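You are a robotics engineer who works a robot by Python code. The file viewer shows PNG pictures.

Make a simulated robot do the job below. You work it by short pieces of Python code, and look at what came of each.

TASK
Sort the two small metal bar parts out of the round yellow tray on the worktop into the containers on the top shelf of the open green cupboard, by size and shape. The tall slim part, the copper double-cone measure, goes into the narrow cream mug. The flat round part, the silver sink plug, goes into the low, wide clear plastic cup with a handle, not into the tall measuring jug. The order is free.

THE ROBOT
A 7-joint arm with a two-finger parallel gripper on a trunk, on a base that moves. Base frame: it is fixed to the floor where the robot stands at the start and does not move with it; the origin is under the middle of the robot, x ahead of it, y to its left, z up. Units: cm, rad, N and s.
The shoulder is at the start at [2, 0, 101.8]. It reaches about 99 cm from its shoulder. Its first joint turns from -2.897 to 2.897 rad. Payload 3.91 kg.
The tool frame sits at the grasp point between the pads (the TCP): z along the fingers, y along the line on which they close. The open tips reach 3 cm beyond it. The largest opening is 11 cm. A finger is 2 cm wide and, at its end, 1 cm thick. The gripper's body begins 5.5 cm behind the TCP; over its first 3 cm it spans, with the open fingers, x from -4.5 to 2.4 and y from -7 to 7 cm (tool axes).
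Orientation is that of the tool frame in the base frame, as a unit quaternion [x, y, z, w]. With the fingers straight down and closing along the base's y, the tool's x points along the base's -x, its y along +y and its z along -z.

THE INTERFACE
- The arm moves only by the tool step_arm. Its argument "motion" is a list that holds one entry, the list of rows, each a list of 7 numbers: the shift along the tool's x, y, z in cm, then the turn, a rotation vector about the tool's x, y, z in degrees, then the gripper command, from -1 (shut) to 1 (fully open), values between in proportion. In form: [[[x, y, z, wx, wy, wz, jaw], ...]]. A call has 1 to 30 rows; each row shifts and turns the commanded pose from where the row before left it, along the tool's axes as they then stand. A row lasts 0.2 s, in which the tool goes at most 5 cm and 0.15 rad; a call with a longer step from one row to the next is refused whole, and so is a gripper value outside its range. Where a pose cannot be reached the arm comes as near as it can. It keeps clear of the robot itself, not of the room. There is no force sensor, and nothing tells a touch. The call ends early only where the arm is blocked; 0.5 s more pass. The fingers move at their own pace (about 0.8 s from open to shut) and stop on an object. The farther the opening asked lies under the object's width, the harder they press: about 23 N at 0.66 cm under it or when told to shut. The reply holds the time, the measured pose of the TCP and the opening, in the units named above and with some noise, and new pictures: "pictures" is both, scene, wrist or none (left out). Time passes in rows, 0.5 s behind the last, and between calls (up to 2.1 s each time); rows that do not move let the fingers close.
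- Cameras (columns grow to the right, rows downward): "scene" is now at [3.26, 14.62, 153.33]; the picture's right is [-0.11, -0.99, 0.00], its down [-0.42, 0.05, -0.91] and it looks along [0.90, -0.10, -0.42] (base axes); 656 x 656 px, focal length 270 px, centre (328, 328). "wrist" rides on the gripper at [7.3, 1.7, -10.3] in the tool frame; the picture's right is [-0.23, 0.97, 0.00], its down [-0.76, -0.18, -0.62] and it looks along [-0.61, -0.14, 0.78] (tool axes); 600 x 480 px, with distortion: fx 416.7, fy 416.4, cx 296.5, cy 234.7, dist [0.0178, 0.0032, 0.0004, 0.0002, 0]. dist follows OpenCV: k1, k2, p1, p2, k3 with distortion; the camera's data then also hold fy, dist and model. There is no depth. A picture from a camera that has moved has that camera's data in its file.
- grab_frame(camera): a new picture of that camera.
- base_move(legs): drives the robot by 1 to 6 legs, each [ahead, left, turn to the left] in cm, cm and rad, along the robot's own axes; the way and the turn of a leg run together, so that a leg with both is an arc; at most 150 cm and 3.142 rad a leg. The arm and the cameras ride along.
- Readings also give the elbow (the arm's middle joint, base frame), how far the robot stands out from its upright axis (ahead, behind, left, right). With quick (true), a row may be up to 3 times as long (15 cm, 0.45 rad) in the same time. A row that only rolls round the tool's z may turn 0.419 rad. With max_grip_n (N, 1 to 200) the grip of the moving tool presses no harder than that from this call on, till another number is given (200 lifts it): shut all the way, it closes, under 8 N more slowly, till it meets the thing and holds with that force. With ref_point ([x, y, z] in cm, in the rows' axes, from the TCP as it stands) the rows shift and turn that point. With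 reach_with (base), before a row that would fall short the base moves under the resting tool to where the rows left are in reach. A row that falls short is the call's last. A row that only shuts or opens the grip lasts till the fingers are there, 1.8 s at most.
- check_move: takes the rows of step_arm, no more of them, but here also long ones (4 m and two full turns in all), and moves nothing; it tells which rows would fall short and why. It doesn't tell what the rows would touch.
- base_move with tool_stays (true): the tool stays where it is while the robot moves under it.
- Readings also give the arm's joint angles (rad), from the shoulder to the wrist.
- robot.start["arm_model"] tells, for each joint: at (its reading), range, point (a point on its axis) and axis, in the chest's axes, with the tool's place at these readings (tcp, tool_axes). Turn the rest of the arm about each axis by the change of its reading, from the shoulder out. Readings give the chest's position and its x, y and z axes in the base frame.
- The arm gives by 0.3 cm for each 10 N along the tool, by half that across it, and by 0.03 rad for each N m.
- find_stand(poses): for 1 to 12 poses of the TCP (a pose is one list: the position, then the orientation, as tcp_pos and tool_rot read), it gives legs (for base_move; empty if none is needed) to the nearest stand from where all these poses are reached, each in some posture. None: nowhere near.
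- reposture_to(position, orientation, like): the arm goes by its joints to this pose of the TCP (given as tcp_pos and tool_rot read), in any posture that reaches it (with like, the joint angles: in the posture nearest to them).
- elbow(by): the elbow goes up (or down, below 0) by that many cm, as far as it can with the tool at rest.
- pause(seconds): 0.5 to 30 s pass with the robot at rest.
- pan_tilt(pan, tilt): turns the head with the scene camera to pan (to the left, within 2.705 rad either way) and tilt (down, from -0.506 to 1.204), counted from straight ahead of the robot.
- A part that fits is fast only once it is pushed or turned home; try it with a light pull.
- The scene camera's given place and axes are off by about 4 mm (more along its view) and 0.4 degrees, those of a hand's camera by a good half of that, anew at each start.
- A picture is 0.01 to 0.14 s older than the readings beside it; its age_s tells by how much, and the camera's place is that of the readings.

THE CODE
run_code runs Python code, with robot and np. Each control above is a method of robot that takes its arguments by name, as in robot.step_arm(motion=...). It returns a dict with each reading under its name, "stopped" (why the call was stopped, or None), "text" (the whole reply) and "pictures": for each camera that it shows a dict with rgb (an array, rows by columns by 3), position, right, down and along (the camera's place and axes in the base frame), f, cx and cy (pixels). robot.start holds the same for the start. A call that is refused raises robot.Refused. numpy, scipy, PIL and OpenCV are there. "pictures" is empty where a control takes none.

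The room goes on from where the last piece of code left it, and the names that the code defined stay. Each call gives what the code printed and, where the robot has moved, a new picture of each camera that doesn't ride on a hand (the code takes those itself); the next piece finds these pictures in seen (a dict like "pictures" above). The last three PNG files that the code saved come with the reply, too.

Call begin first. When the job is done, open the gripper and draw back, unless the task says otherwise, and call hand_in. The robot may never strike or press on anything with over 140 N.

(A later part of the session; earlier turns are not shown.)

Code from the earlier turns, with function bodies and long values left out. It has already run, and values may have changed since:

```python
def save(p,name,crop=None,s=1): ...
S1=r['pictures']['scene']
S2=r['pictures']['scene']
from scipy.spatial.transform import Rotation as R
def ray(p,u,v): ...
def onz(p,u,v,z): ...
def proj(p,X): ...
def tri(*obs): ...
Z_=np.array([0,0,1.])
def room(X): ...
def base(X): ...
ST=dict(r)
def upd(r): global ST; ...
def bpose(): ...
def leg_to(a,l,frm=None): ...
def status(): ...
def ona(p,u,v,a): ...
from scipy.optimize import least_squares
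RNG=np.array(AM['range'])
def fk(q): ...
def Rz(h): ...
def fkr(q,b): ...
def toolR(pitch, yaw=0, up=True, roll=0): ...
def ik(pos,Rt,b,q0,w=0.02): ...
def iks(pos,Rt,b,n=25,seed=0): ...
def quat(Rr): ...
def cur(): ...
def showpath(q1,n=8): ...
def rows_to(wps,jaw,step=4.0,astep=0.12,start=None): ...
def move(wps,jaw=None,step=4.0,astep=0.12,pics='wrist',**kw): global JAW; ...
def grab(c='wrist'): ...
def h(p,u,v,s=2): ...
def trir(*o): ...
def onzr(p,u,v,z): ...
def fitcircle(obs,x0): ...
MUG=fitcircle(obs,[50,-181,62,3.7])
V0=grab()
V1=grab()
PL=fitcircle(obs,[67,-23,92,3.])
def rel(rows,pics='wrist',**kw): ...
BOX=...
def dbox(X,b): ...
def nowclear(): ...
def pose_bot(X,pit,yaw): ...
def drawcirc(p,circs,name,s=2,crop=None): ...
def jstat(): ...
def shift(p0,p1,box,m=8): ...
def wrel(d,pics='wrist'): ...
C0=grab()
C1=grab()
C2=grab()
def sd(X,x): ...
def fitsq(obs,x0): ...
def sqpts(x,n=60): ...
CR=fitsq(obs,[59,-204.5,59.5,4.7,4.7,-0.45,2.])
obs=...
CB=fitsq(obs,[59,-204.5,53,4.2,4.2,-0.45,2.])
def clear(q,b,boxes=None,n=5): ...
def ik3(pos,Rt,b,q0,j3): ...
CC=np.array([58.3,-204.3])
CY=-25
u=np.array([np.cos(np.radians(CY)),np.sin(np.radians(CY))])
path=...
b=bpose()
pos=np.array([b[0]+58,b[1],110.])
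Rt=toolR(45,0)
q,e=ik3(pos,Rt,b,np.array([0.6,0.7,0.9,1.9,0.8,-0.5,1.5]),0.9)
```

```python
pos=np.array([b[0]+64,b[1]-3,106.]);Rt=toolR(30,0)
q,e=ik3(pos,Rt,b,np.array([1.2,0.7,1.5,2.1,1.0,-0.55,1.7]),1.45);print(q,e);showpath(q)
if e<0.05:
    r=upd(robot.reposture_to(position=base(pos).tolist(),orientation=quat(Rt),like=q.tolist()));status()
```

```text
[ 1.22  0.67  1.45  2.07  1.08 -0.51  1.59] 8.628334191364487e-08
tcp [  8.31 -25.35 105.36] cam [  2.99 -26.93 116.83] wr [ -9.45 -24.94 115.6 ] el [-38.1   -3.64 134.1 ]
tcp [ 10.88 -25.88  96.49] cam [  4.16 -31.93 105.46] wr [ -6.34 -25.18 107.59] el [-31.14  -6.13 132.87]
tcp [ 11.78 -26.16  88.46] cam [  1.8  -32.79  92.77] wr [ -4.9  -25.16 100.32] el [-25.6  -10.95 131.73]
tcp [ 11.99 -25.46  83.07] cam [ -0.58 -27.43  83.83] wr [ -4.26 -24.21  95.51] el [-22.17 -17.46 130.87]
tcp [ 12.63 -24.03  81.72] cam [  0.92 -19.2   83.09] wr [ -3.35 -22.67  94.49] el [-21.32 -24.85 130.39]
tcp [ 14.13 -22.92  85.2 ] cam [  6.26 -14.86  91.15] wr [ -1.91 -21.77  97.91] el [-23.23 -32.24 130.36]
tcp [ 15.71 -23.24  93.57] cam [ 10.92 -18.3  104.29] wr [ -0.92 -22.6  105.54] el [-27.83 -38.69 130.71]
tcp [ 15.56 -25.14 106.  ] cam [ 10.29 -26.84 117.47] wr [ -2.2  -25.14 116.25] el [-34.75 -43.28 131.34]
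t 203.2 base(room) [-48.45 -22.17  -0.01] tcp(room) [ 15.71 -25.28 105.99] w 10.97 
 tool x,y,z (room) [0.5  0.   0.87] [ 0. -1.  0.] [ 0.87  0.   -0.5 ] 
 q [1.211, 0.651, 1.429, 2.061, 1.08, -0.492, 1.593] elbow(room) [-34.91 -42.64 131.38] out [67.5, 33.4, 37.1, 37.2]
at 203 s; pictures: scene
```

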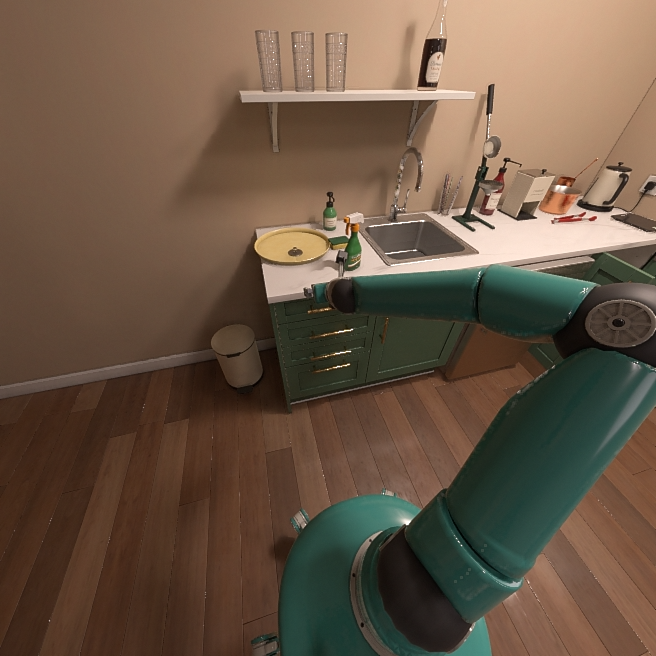

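```python
upd(robot.base_move(legs=[leg_to(-14,-17)]));status()
r=move([((44,-21,99.5),toolR(0,0))],step=2.5,astep=0.08);status();P0=grab();save(P0,'a.png',(230,120,430,280),5)
r=move([((59,-22.5,100),toolR(15,0))],step=2.5,astep=0.08);status();P1=grab();save(P1,'b.png',s=2)
r=move([((61.5,-23.4,101),toolR(55,0))],step=2.5,astep=0.08);status();P2=grab();save(P2,'c.png',s=2)
```

```text
t 208.7 base(room) [-14.81 -16.86  -0.01] tcp(room) [ 49.49 -20.04 106.  ] w 10.97 
 tool x,y,z (room) [0.5  0.   0.87] [ 0. -1.  0.] [ 0.87 -0.   -0.5 ] 
 q [1.211, 0.653, 1.429, 2.061, 1.077, -0.494, 1.595] elbow(room) [ -1.05 -37.26 131.56] out [67.5, 32.1, 37.2, 37.2]
t 210.5 base(room) [-14.79 -16.87  -0.01] tcp(room) [ 43.91 -21.15  99.51] w 10.97 
 tool x,y,z (room) [-0.  0.  1.] [-0. -1.  0.] [ 1. -0.  0.] 
 q [1.3, 1.229, 1.375, 2.374, -0.122, -1.054, 2.011] elbow(room) [  0.03 -50.49 113.5 ] out [61.8, 32.1, 37.2, 42.3]
t 212.3 base(room) [-14.8  -16.87  -0.01] tcp(room) [ 59.06 -22.5   99.74] w 10.97 
 tool x,y,z (room) [ 0.26 -0.    0.96] [-0. -1. -0.] [ 0.96 -0.   -0.26] 
 q [1.018, 1.089, 1.297, 1.876, 0.363, -0.67, 1.848] elbow(room) [  8.35 -44.21 118.32] out [77.1, 32.1, 37.2, 37.2]
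t 214.5 base(room) [-14.8  -16.87  -0.01] tcp(room) [ 61.42 -23.19 100.99] w 10.97 
 tool x,y,z (room) [0.82 0.   0.57] [ 0. -1.  0.] [ 0.57 -0.   -0.82] 
 q [0.749, 0.89, 1.117, 1.396, 2.04, -0.791, 0.527] elbow(room) [ 12.06 -35.51 124.06] out [78.8, 32.1, 37.2, 37.2]
at 214 s; pictures: scene, a.png, b.png, c.png
```

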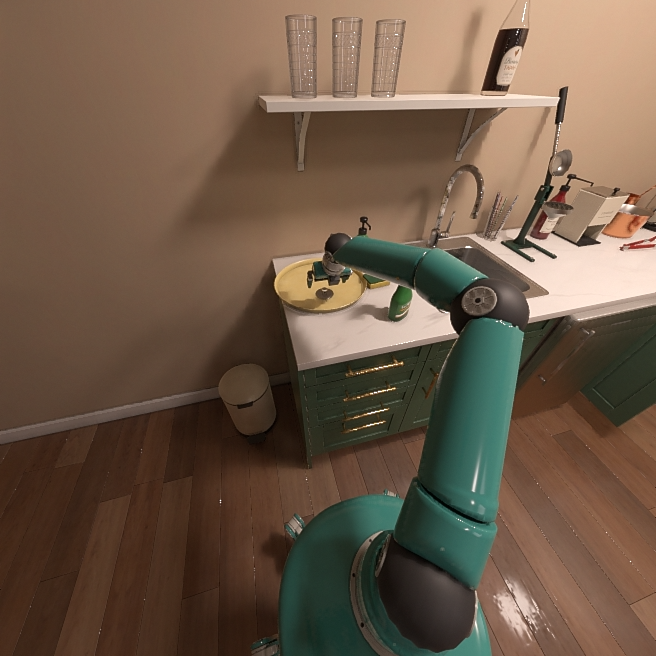

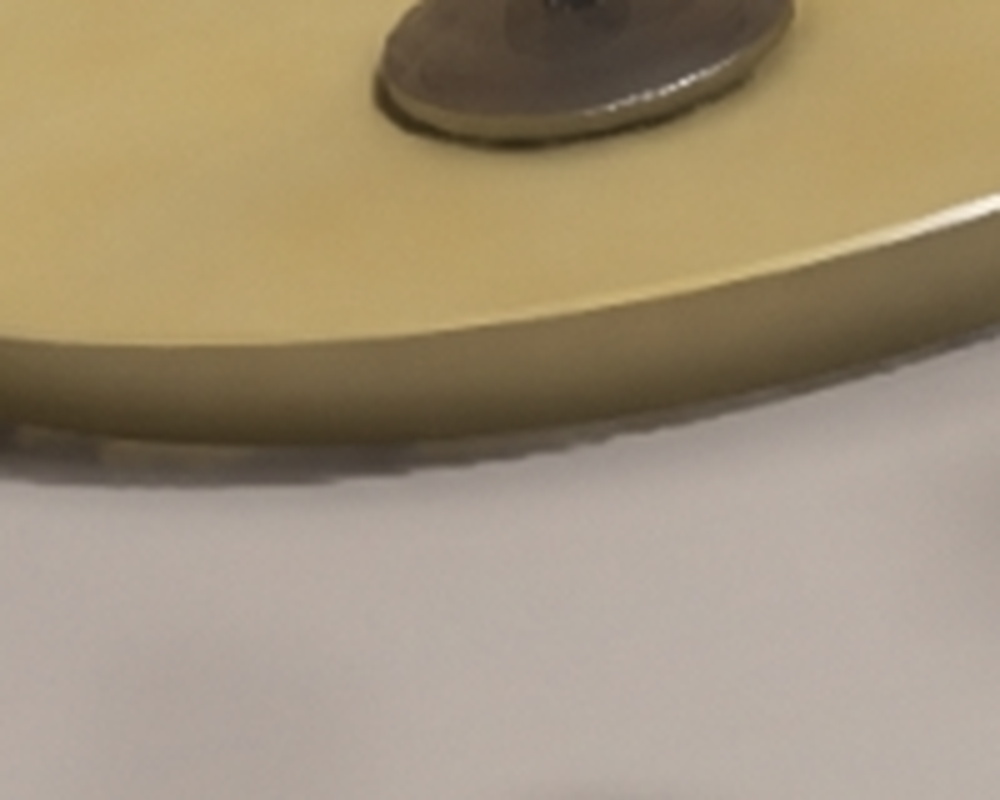

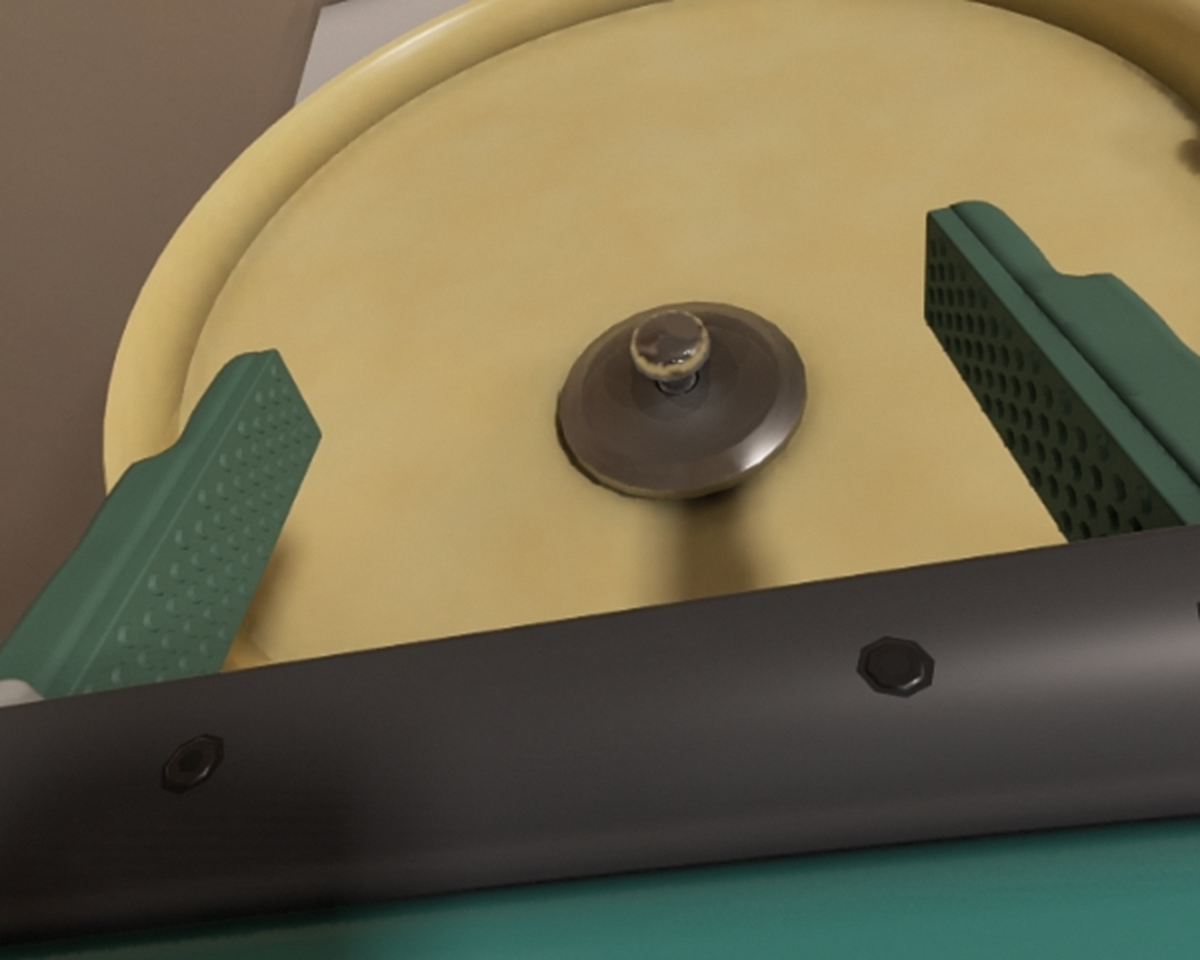

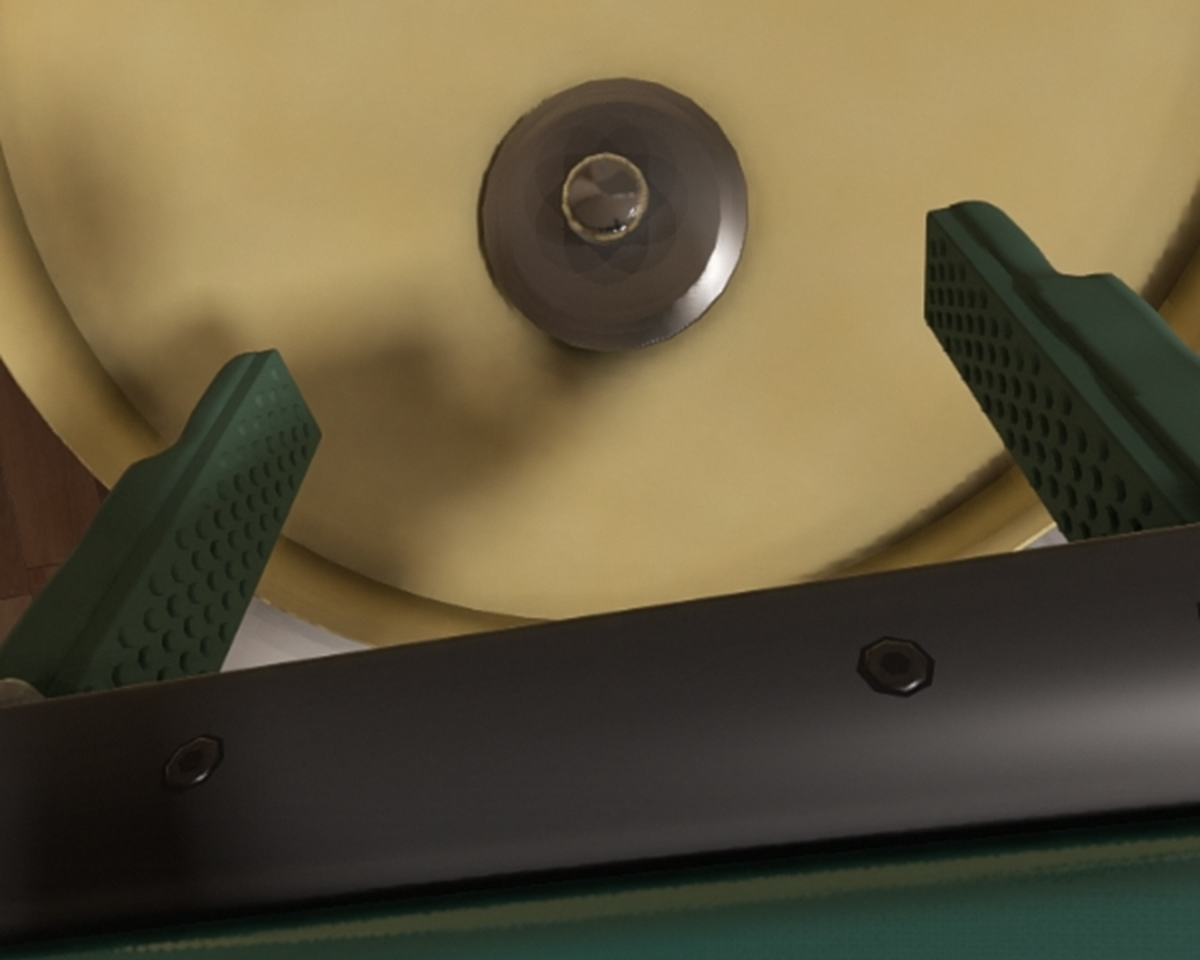

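```python
save(P0,'a.png',(290,80,410,160),8)
KN,e=trir(h(P1,670,345),h(P2,605,197),h(V1,697,384),h(V0,654,439));print('knob',KN,e)
print(trir(h(P1,670,345),h(P2,605,197)))
obs=[h(P1,*a) for a in [(557,410),(580,468),(660,496),(750,477),(806,385),(775,325),(700,301),(600,335)]]+[h(P2,*a) for a in [(482,215),(510,305),(605,351),(700,320),(748,215),(705,110),(620,78),(520,120)]]
PL2=fitcircle(obs,PL);print('disc',PL2)
print('stem foot',trir(h(P1,677,381),h(V1,702,413)))
print('P0 knob',proj(P0,base(KN)),room(P0['position']))
```

```text
knob [ 66.84 -23.46  93.37] [0.1, 0.03, 0.04, 0.13]
(array([ 66.83, -23.49,  93.49]), [0.03, 0.03])
px err [0.1 1.  0.  1.9 0.1 0.7 1.  0.1 0.7 0.2 1.5 0.4 1.4 0.8 1.  0.1]
disc [ 66.76 -23.44  91.66   3.52]
stem foot (array([ 66.73, -23.49,  92.15]), [0.0, 0.0])
P0 knob [340.84 105.79] [ 33.57 -22.75 106.71]
at 214 s; pictures: a.png
```

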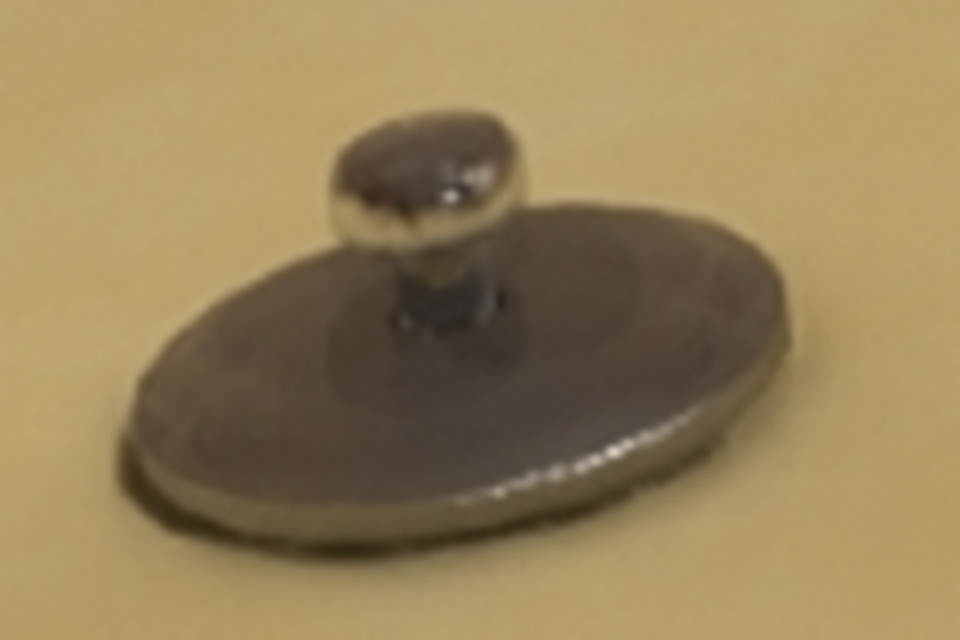

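```python
KN,e=trir((P0,343.0,102.3),h(P1,670,345),h(P2,605,197));print('knob',KN,e)
print('stem foot',trir((P0,345.2,118),h(P2,611,210),h(P1,677,381)))
RP=toolR(55,0)
TP=KN-RP[:,2]*2.3
r=move([(TP-RP[:,2]*2.5,RP)],jaw=-0.3,step=1.2);upd(robot.pause(seconds=0.5));status();P3=grab();save(P3,'a.png',s=2)
p,Rc=cur();print('knob in tool',Rc.T@(KN-p),2*proj(P3,base(KN))+.5)
```

```text
knob [ 66.77 -23.55  93.62] [0.12, 0.06, 0.09]
stem foot (array([ 66.76, -23.53,  92.25]), [0.11, 0.09, 0.09])
t 216.7 base(room) [-14.79 -16.87  -0.01] tcp(room) [ 64.26 -23.63  97.7 ] w 4.98 
 tool x,y,z (room) [0.82 0.   0.57] [ 0. -1.  0.] [ 0.57 -0.   -0.82] 
 q [0.682, 0.977, 1.068, 1.304, 2.005, -0.773, 0.508] elbow(room) [ 14.6  -34.78 121.5 ] out [81.6, 32.1, 37.2, 37.2]
knob in tool [-0.28 -0.08  4.78] [597.71 299.63]
at 217 s; pictures: scene, a.png
```

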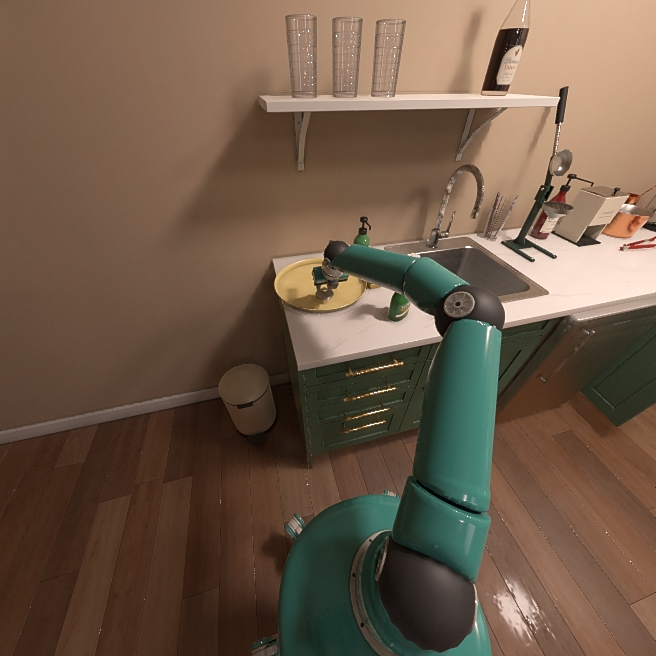

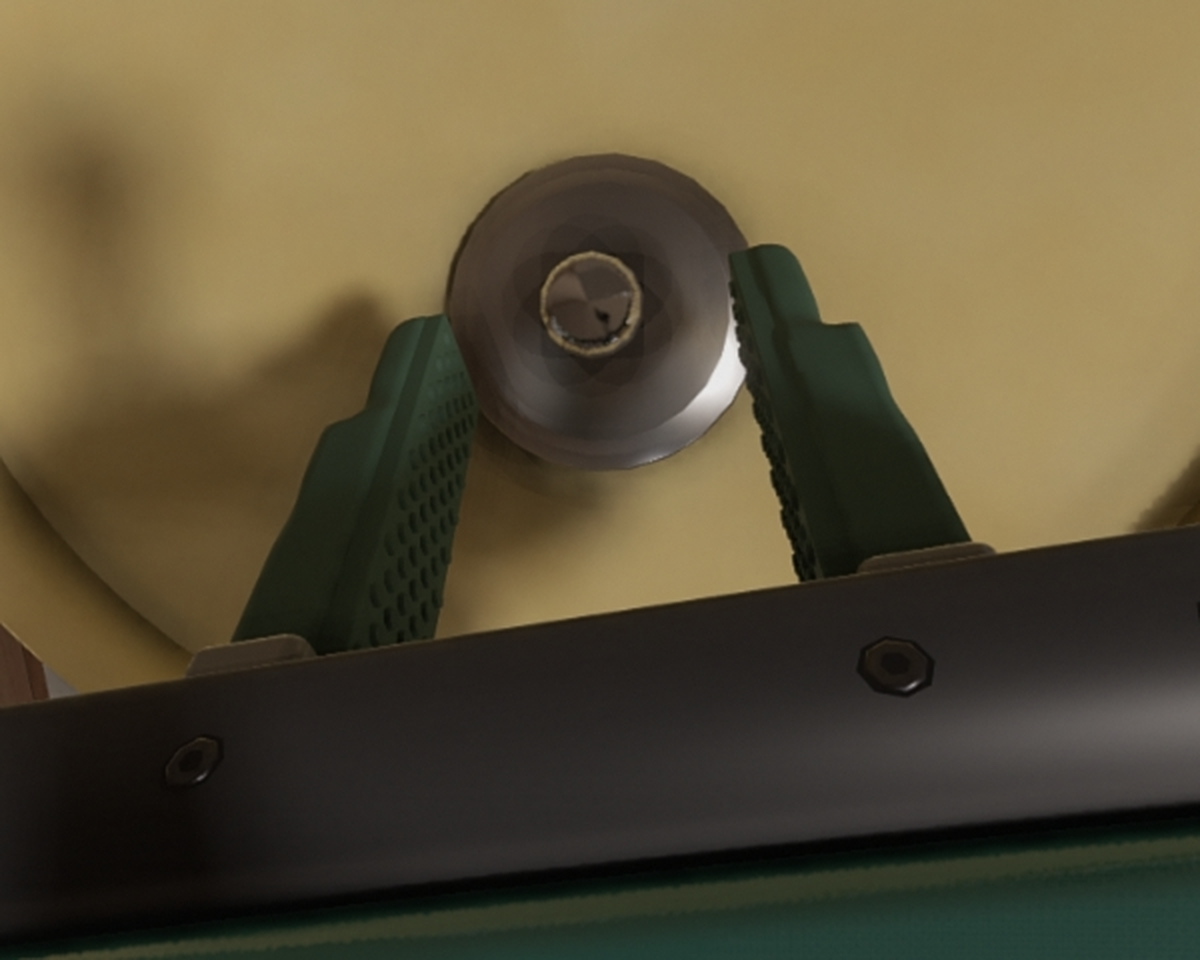

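```python
r=rel([[-0.2,-0.05,1.0,0,0,0,-0.35],[0,0,0.8,0,0,0,-0.35],[0,0,0.6,0,0,0,-0.35],[0,0,0,0,0,0,-0.35],[0,0,0,0,0,0,-0.35]]);JAW=-0.35;status();P4=grab();save(P4,'a.png',s=2)
p,Rc=cur();print('knob in tool',Rc.T@(KN-p),2*proj(P4,base(KN))+.5)
```

```text
t 218.2 base(room) [-14.79 -16.87  -0.01] tcp(room) [ 65.54 -23.58  95.55] w 3.55 
 tool x,y,z (room) [0.82 0.   0.58] [ 0. -1.  0.] [ 0.58 -0.   -0.82] 
 q [0.646, 1.019, 1.04, 1.262, 1.981, -0.754, 0.51] elbow(room) [ 15.5  -34.34 120.03] out [83.0, 32.1, 37.2, 37.2]
knob in tool [-0.11 -0.03  2.28] [603.45 362.48]
at 218 s; pictures: scene, a.png
```

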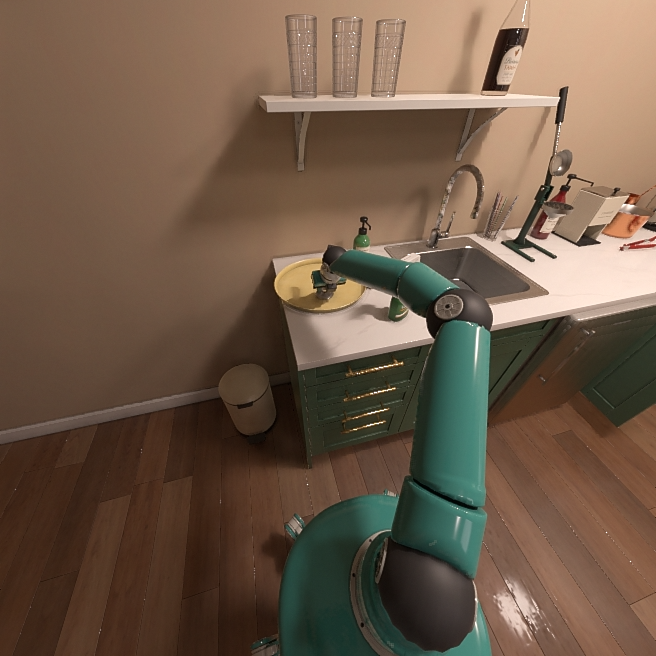

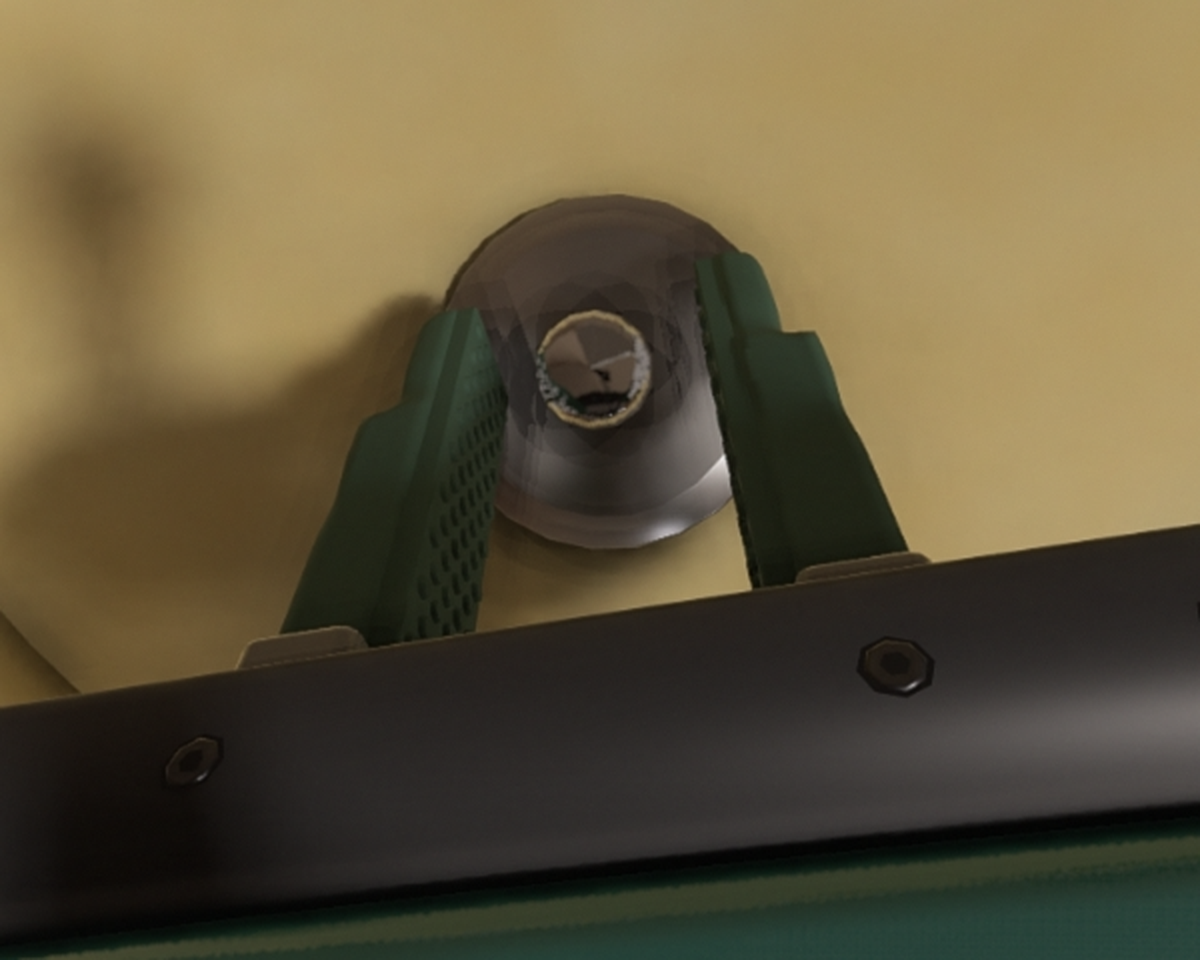

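```python
r=rel([[0,-0.12,0,0,0,0,-0.35],[0,0,0,0,0,0,-0.35]],pics=None)
r=rel([[0,0,0,0,0,0,-1]]*3,max_grip_n=20);JAW=-1;status();P5=grab();save(P5,'a.png',s=1.5)
pG,RGm=cur();KT=RGm.T@(KN-pG);PUP=RGm.T@Z_;print(KT,PUP)
r=wrel([0,0,1]);r=wrel([0,0,1.5]);status();P6=grab();save(P6,'b.png',s=1.5)
```

```text
t 220.1 base(room) [-14.79 -16.87  -0.01] tcp(room) [ 65.53 -23.51  95.61] w 1.91 
 tool x,y,z (room) [0.82 0.   0.58] [ 0. -1.  0.] [ 0.58 -0.   -0.82] 
 q [0.644, 1.019, 1.038, 1.26, 1.981, -0.754, 0.511] elbow(room) [ 15.74 -34.32 119.82] out [83.0, 32.1, 37.2, 37.2]
[-0.13  0.04  2.34] [ 0.58  0.   -0.82]
t 221.4 base(room) [-14.79 -16.87  -0.01] tcp(room) [ 65.42 -23.47  98.15] w 1.91 
 tool x,y,z (room) [0.82 0.   0.58] [ 0. -1.  0.] [ 0.58 -0.   -0.82] 
 q [0.651, 0.998, 1.066, 1.243, 2.011, -0.794, 0.482] elbow(room) [ 15.28 -34.33 120.75] out [82.9, 32.1, 37.2, 37.2]
at 221 s; pictures: scene, a.png, b.png
```

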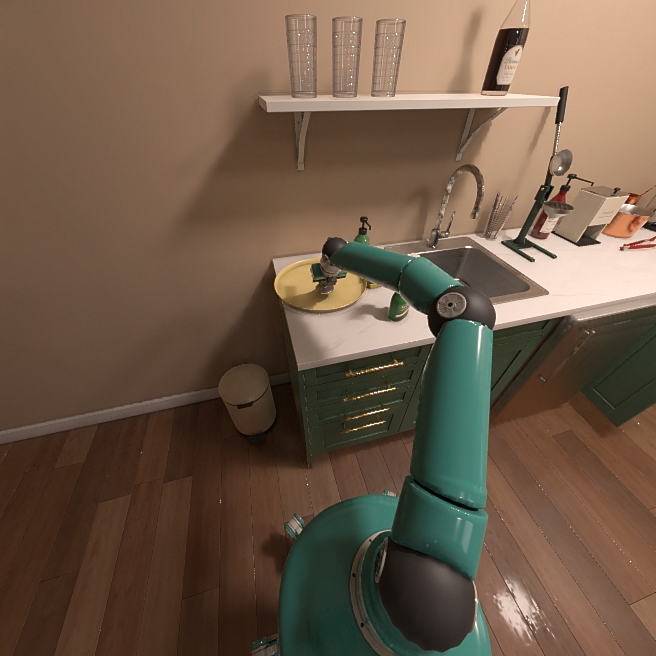

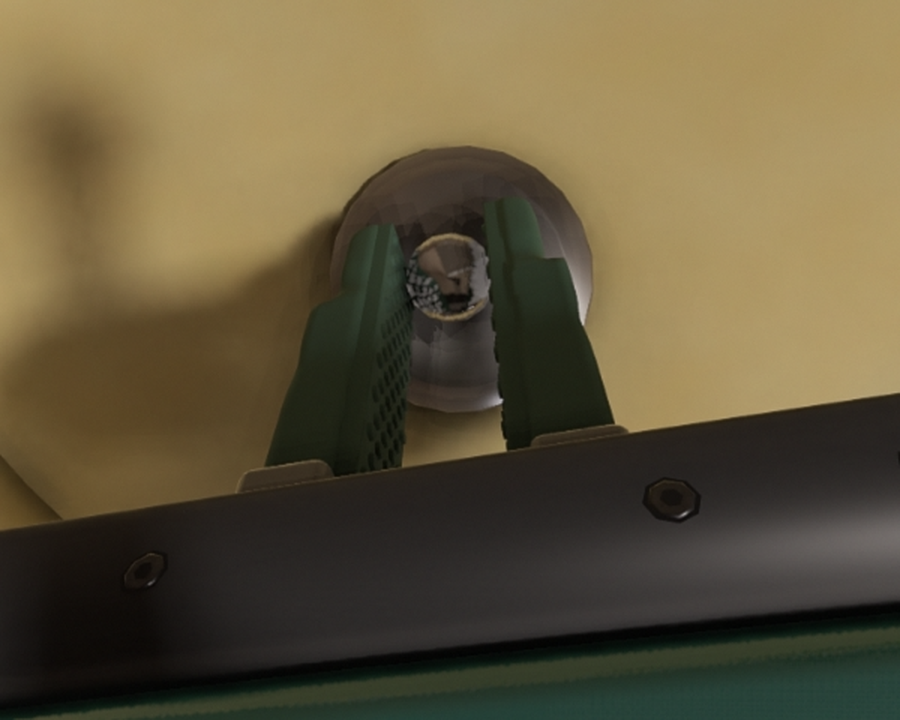

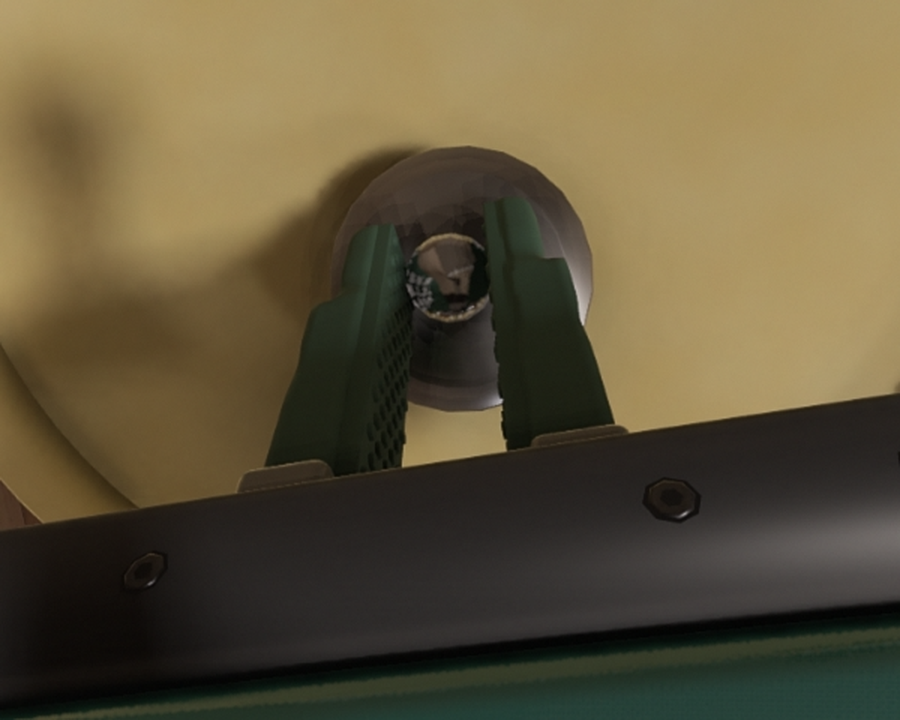

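```python
r=move([((64,-23,101),toolR(33,0))],step=2,astep=0.06);upd(robot.pause(seconds=1));status();P7=grab();save(P7,'a.png',s=1.5)
r=move([((52,-20,106),toolR(38,0))],step=2.5,astep=0.06);status()
upd(robot.base_move(legs=[leg_to(-58,-20)]));status();save(grab(),'b.png',s=1.5)
```

```text
t 224.2 base(room) [-14.79 -16.87  -0.01] tcp(room) [ 64.02 -23.08 101.  ] w 1.91 
 tool x,y,z (room) [ 0.55 -0.    0.84] [ 0. -1. -0.] [ 0.84  0.   -0.55] 
 q [0.651, 0.742, 0.803, 1.564, 1.442, -0.26, 1.267] elbow(room) [ 10.9  -31.66 127.68] out [82.0, 32.1, 37.2, 37.2]
t 225.9 base(room) [-14.79 -16.87  -0.01] tcp(room) [ 51.74 -19.79 105.81] w 1.91 
 tool x,y,z (room) [ 0.61 -0.    0.79] [-0. -1.  0.] [ 0.79 -0.   -0.61] 
 q [0.859, 0.384, 0.953, 1.922, 1.773, -0.23, 1.141] elbow(room) [  0.23 -27.37 136.  ] out [69.5, 32.1, 37.2, 37.2]
t 232.3 base(room) [-58.02 -19.76  -0.02] tcp(room) [  8.38 -23.55 105.72] w 1.91 
 tool x,y,z (room) [ 0.61 -0.    0.79] [-0.01 -1.    0.  ] [ 0.79 -0.01 -0.61] 
 q [0.86, 0.387, 0.955, 1.918, 1.775, -0.232, 1.138] elbow(room) [-43.2  -30.33 136.02] out [69.6, 31.5, 37.1, 37.2]
at 232 s; pictures: scene, a.png, b.png
```

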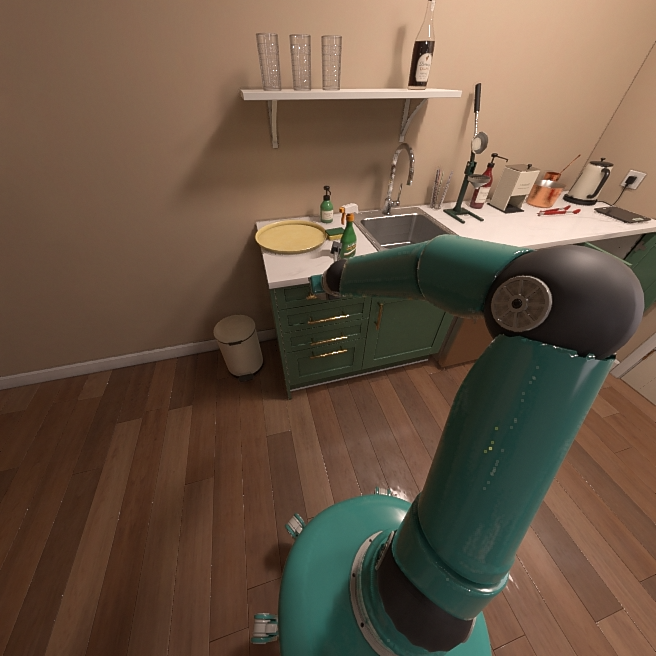

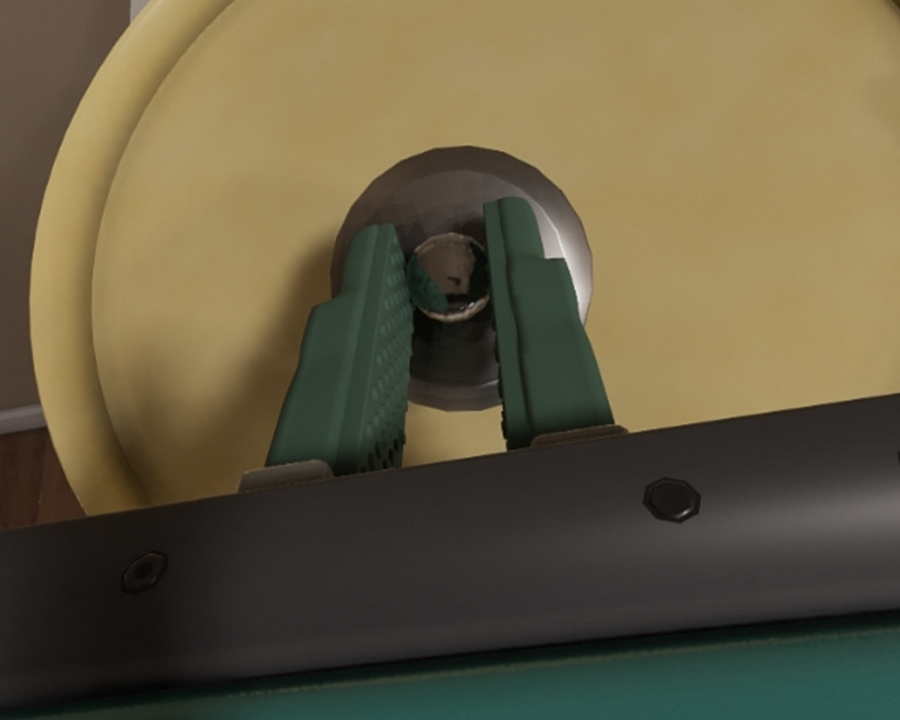

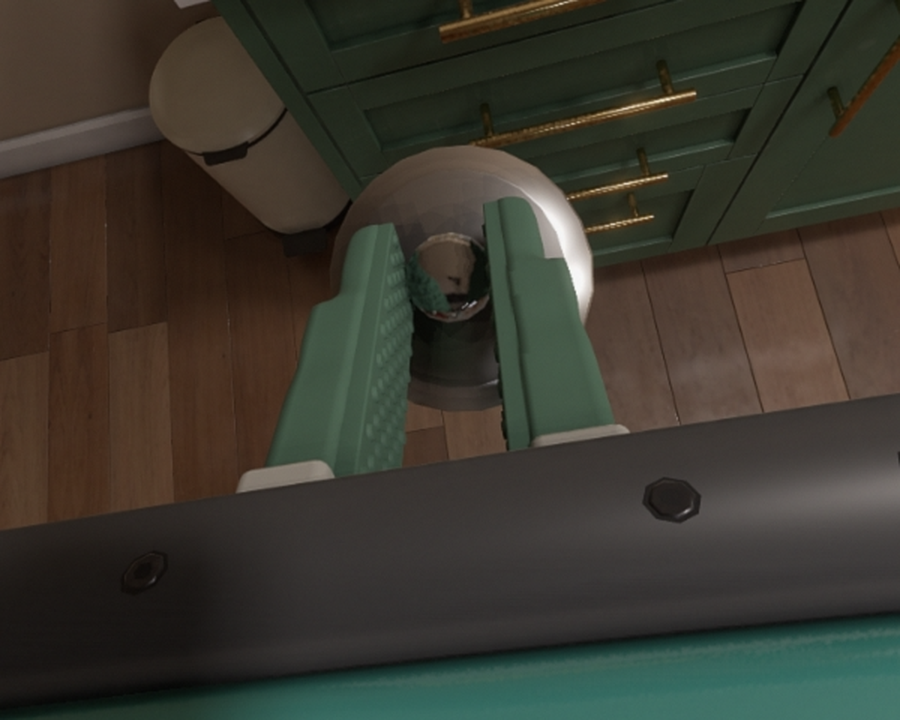

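```python
VB=np.array([-24,-185,0.])
def pose_k(X,pit,yaw=CY):
    Rm=toolR(pit,yaw);return np.array(X,float)-Rm@KT,Rm
def virt(pr):
    b=bpose();M=Rz(b[2]-VB[2]);return M@(pr[0]-[VB[0],VB[1],0])+[b[0],b[1],0],M@pr[1]
r=move([virt(pose_k((*(CC-u*14),66),33))],step=3,astep=0.08,pics=None);print(ST['joint angles'],clear(ST['joint angles'],VB,n=3))
el=ST['elbow'][2];print(el)
q,e=ik3(*pose_k((*(CC-u*14),66),33),VB,np.array(ST['joint angles']),1.25);print(q,fkr(q,VB)[2][3],clear(q,VB,n=3))
```

```text
[0.709, 1.306, 0.712, 1.765, 0.387, -0.965, 2.293] [(3.2, 'cam', 'rail'), (5.1, 'cam', 'top'), (8.0, 'fore', 'top')]
108.94
[ 1.07  1.87  1.25  1.77  0.17 -1.15  1.59] [  -1.55 -214.85   89.51] [(3.2, 'cam', 'rail'), (5.1, 'cam', 'top'), (5.9, 'elbow', 'wall')]
at 236 s; pictures: scene
```

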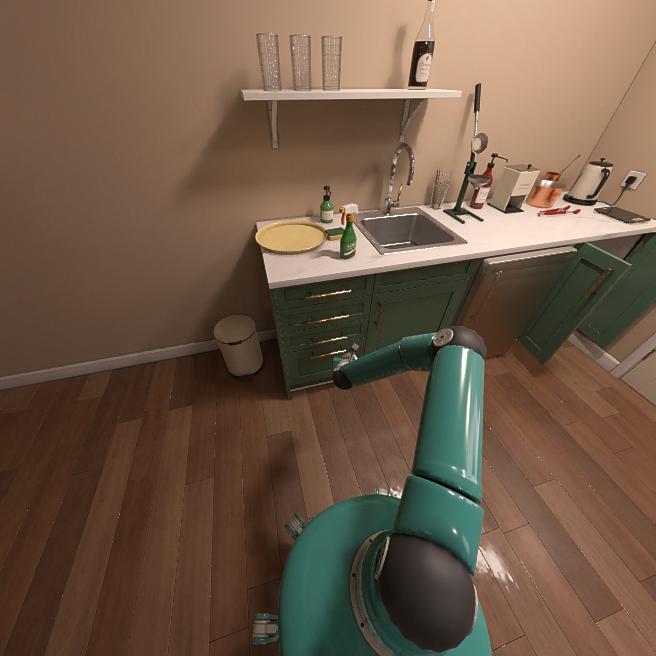

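```python
upd(robot.elbow(by=-18));print(ST['joint angles'],ST['elbow'][2],clear(ST['joint angles'],VB,n=3))
for X,pit in path+path[::-1][1:]:
    r=move([virt(pose_k(X,pit))],step=1.5,astep=0.05,pics=None);print(pit,ST['joint angles'],ST['elbow'][2],clear(ST['joint angles'],VB,n=3))
save(grab(),'a.png',s=1.5)
```

```text
[1.059, 1.827, 1.225, 1.765, 0.183, -1.143, 1.628] 91.11 [(3.0, 'cam', 'rail'), (4.9, 'cam', 'top'), (5.8, 'elbow', 'wall')]
33 [1.009, 1.803, 1.176, 1.662, 0.188, -1.07, 1.7] 91.59 [(5.2, 'cam', 'rail'), (6.7, 'elbow', 'sideR'), (6.7, 'elbow', 'wall')]
33 [0.887, 1.791, 1.215, 1.4, 0.276, -0.923, 1.634] 91.92 [(5.0, 'cam', 'rail'), (5.4, 'wrist', 'rail'), (5.5, 'fore', 'rail')]
35 [0.796, 1.777, 1.229, 1.187, 0.407, -0.794, 1.534] 92.67 [(3.0, 'fore', 'rail'), (3.7, 'fore', 'top'), (4.5, 'wrist', 'rail')]
42 [0.733, 1.803, 1.211, 1.051, 0.604, -0.726, 1.398] 91.82 [(4.0, 'fore', 'rail'), (4.6, 'fore', 'top'), (6.6, 'wrist', 'rail')]
48 [0.677, 1.812, 1.223, 0.927, 0.833, -0.703, 1.204] 91.26 [(3.3, 'fore', 'rail'), (4.0, 'fore', 'top'), (6.6, 'wrist', 'rail')]
55 [0.574, 1.857, 1.271, 0.707, 1.077, -0.717, 0.937] 90.18 [(3.4, 'fore', 'rail'), (4.2, 'fore', 'top'), (6.3, 'hand', 'shelf')]
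48 [0.681, 1.799, 1.201, 0.939, 0.84, -0.698, 1.216] 92.04 [(3.2, 'fore', 'rail'), (3.8, 'fore', 'top'), (6.6, 'wrist', 'rail')]
42 [0.73, 1.791, 1.203, 1.051, 0.621, -0.728, 1.393] 92.45 [(3.6, 'fore', 'rail'), (4.2, 'fore', 'top'), (6.2, 'wrist', 'rail')]
35 [0.782, 1.763, 1.204, 1.176, 0.424, -0.789, 1.555] 93.29 [(3.0, 'fore', 'rail'), (3.6, 'fore', 'top'), (4.7, 'wrist', 'rail')]
33 [0.88, 1.763, 1.178, 1.405, 0.284, -0.915, 1.674] 92.9 [(5.2, 'cam', 'rail'), (5.7, 'fore', 'rail'), (5.7, 'wrist', 'rail')]
33 [0.988, 1.766, 1.152, 1.665, 0.209, -1.066, 1.737] 92.75 [(4.9, 'cam', 'rail'), (6.8, 'elbow', 'sideR'), (6.8, 'elbow', 'wall')]
at 250 s; pictures: scene, a.png
```

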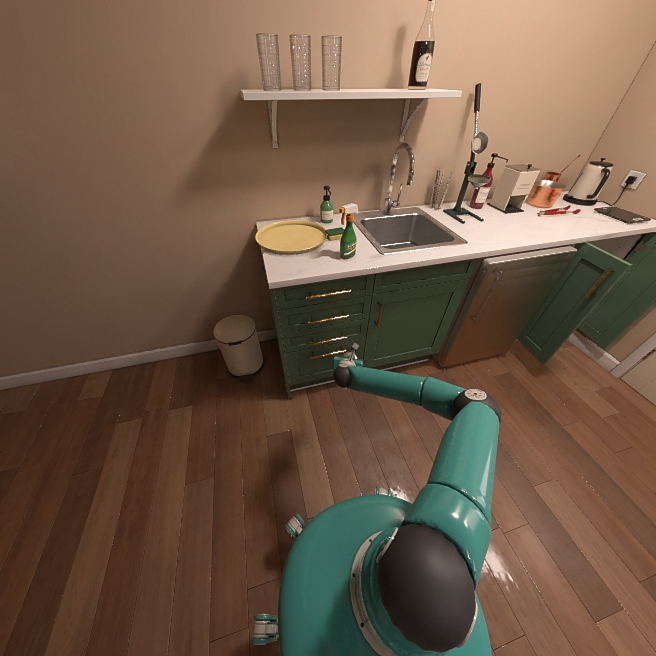

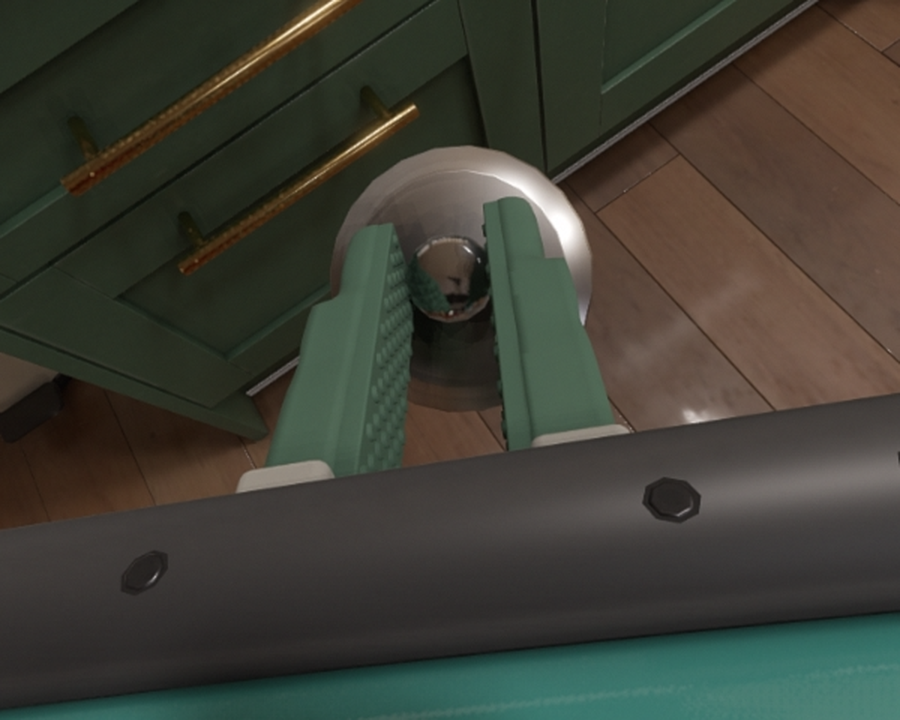

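```python
print('room door handle',trir((S1,461,297),(S2,75,309)))
hh=bpose()[2]
upd(robot.base_move(legs=[leg_to(-66,-60),leg_to(-78,-120,frm=np.array([-66,-60,hh]))]));status();nowclear()
upd(robot.base_move(legs=[leg_to(-76,-165)]));status();nowclear()
```

```text
room door handle (array([ -74.94, -235.14,  100.24]), [0.97, 0.97])
t 263.2 base(room) [ -77.88 -119.41   -0.02] tcp(room) [  -8.38 -133.79   65.56] w 1.91 
 tool x,y,z (room) [ 0.49 -0.24  0.84] [-0.44 -0.9  -0.01] [ 0.75 -0.37 -0.54] 
 q [0.988, 1.766, 1.152, 1.667, 0.209, -1.068, 1.737] elbow(room) [ -53.18 -148.53   92.78] out [73.5, 32.8, 37.2, 37.4]
 clear [(40.7, 'hand', 'doorL'), (41.8, 'cam', 'doorL'), (45.3, 'wrist', 'doorL'), (48.3, 'hand', 'top'), (49.0, 'cam', 'top')]
t 269.5 base(room) [ -75.95 -165.8    -0.01] tcp(room) [  -6.4  -180.35   65.38] w 1.91 
 tool x,y,z (room) [ 0.49 -0.24  0.84] [-0.44 -0.9  -0.  ] [ 0.75 -0.37 -0.55] 
 q [0.988, 1.766, 1.152, 1.669, 0.209, -1.068, 1.737] elbow(room) [ -51.09 -195.1    92.8 ] out [73.5, 34.0, 37.3, 37.2]
 clear [(19.7, 'hand', 'doorL'), (23.7, 'cam', 'doorL'), (24.7, 'wrist', 'doorL'), (25.7, 'elbow', 'wall'), (28.7, 'upper', 'wall')]
at 270 s; pictures: scene
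```

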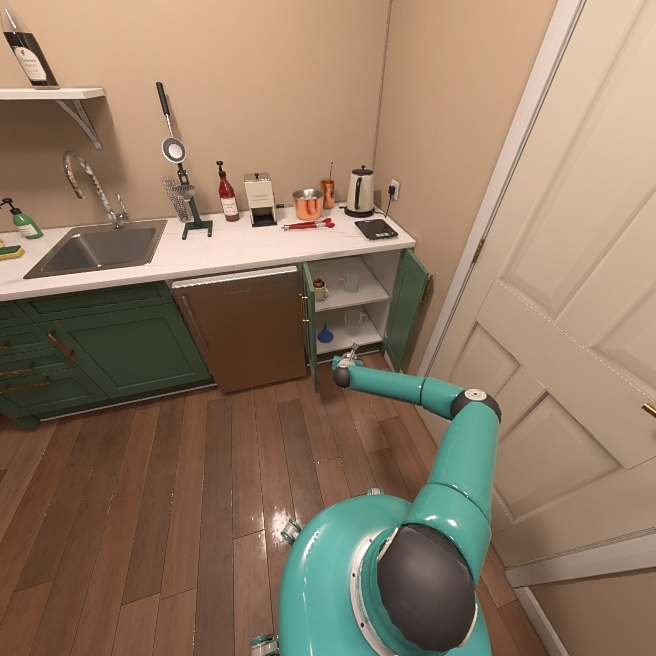

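```python
upd(robot.base_move(legs=[leg_to(-68,-182)]));status();nowclear()
upd(robot.base_move(legs=[leg_to(-40,-183.5)]));status();nowclear()
drawcirc(grab(),[sqpts(CR),MUG],'a.png')
```

```text
t 272.8 base(room) [ -68.12 -182.06   -0.01] tcp(room) [   1.69 -196.23   65.48] w 1.91 
 tool x,y,z (room) [ 0.49 -0.24  0.84] [-0.43 -0.9  -0.01] [ 0.76 -0.36 -0.54] 
 q [0.986, 1.768, 1.15, 1.667, 0.209, -1.068, 1.737] elbow(room) [ -43.12 -211.48   92.67] out [73.4, 33.0, 37.3, 37.2]
 clear [(9.6, 'elbow', 'wall'), (12.6, 'upper', 'wall'), (15.8, 'fore', 'wall'), (19.8, 'hand', 'doorL'), (24.2, 'wrist', 'doorL')]
t 277.6 base(room) [ -39.5  -184.06   -0.01] tcp(room) [  29.93 -197.79   65.43] w 1.91 
 tool x,y,z (room) [ 0.49 -0.24  0.84] [-0.44 -0.9  -0.01] [ 0.76 -0.37 -0.54] 
 q [0.988, 1.768, 1.15, 1.669, 0.208, -1.068, 1.738] elbow(room) [ -14.86 -212.81   92.65] out [73.4, 32.4, 37.2, 37.3]
 clear [(7.5, 'elbow', 'wall'), (10.5, 'upper', 'wall'), (13.1, 'cam', 'top'), (13.6, 'fore', 'wall'), (14.1, 'wrist', 'doorL')]
at 278 s; pictures: scene, a.png
```

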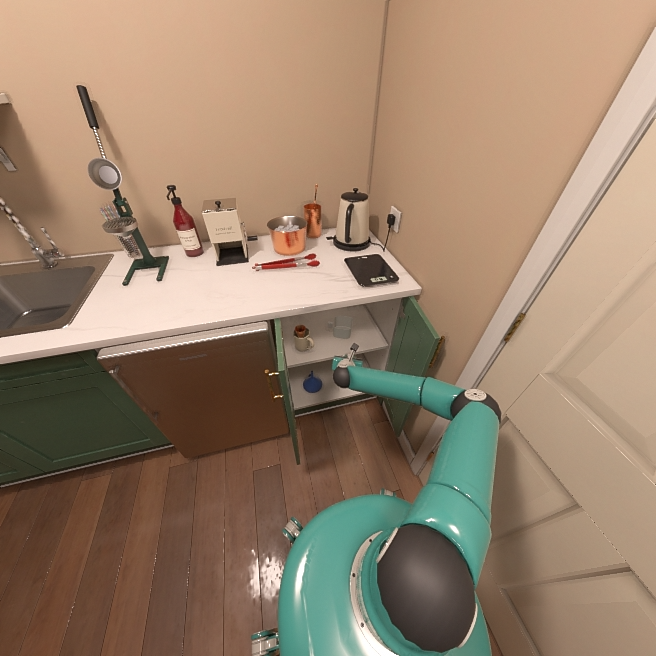

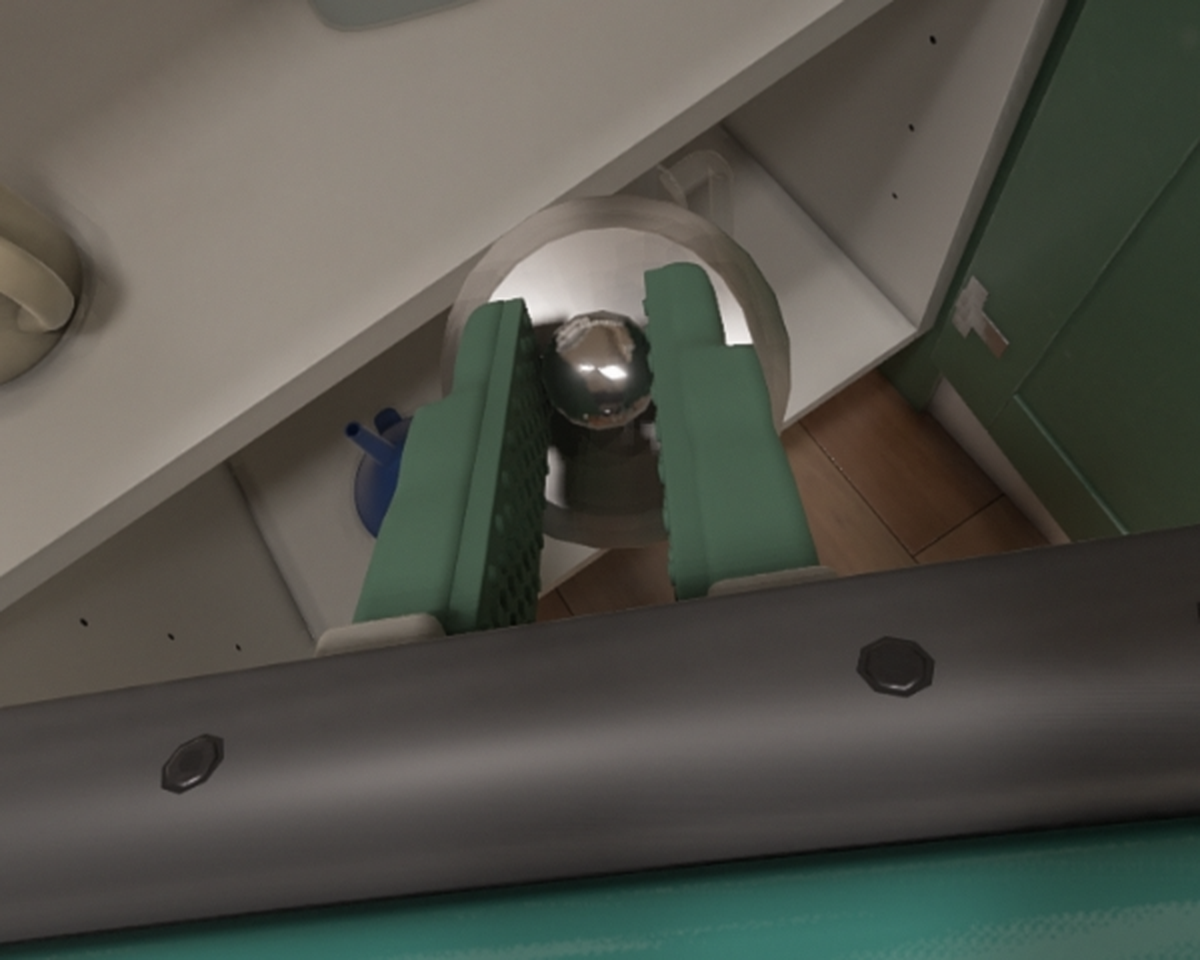

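```python
upd(robot.base_move(legs=[leg_to(-24,-184.5)]));status();nowclear()
def kstat():
    p,Rc=cur();k=p+Rc@KT;print(' knob',k,'plug bottom centre',k-Rc@PUP*2.1)
kstat()
drawcirc(grab(),[sqpts(CR),sqpts(CB),MUG],'a.png')
```

```text
t 280.8 base(room) [ -24.04 -184.05   -0.01] tcp(room) [  45.67 -198.42   65.43] w 1.91 
 tool x,y,z (room) [ 0.49 -0.24  0.84] [-0.44 -0.9  -0.01] [ 0.76 -0.37 -0.54] 
 q [0.988, 1.766, 1.15, 1.669, 0.209, -1.07, 1.738] elbow(room) [   0.8  -213.39   92.81] out [73.4, 32.5, 37.3, 37.2]
 clear [(5.0, 'cam', 'rail'), (7.0, 'cam', 'top'), (7.4, 'elbow', 'sideR'), (7.5, 'elbow', 'wall'), (8.7, 'wrist', 'rail')]
 knob [  47.35 -199.28   64.05] plug bottom centre [  48.06 -199.61   62.1 ]
at 281 s; pictures: scene, a.png
```

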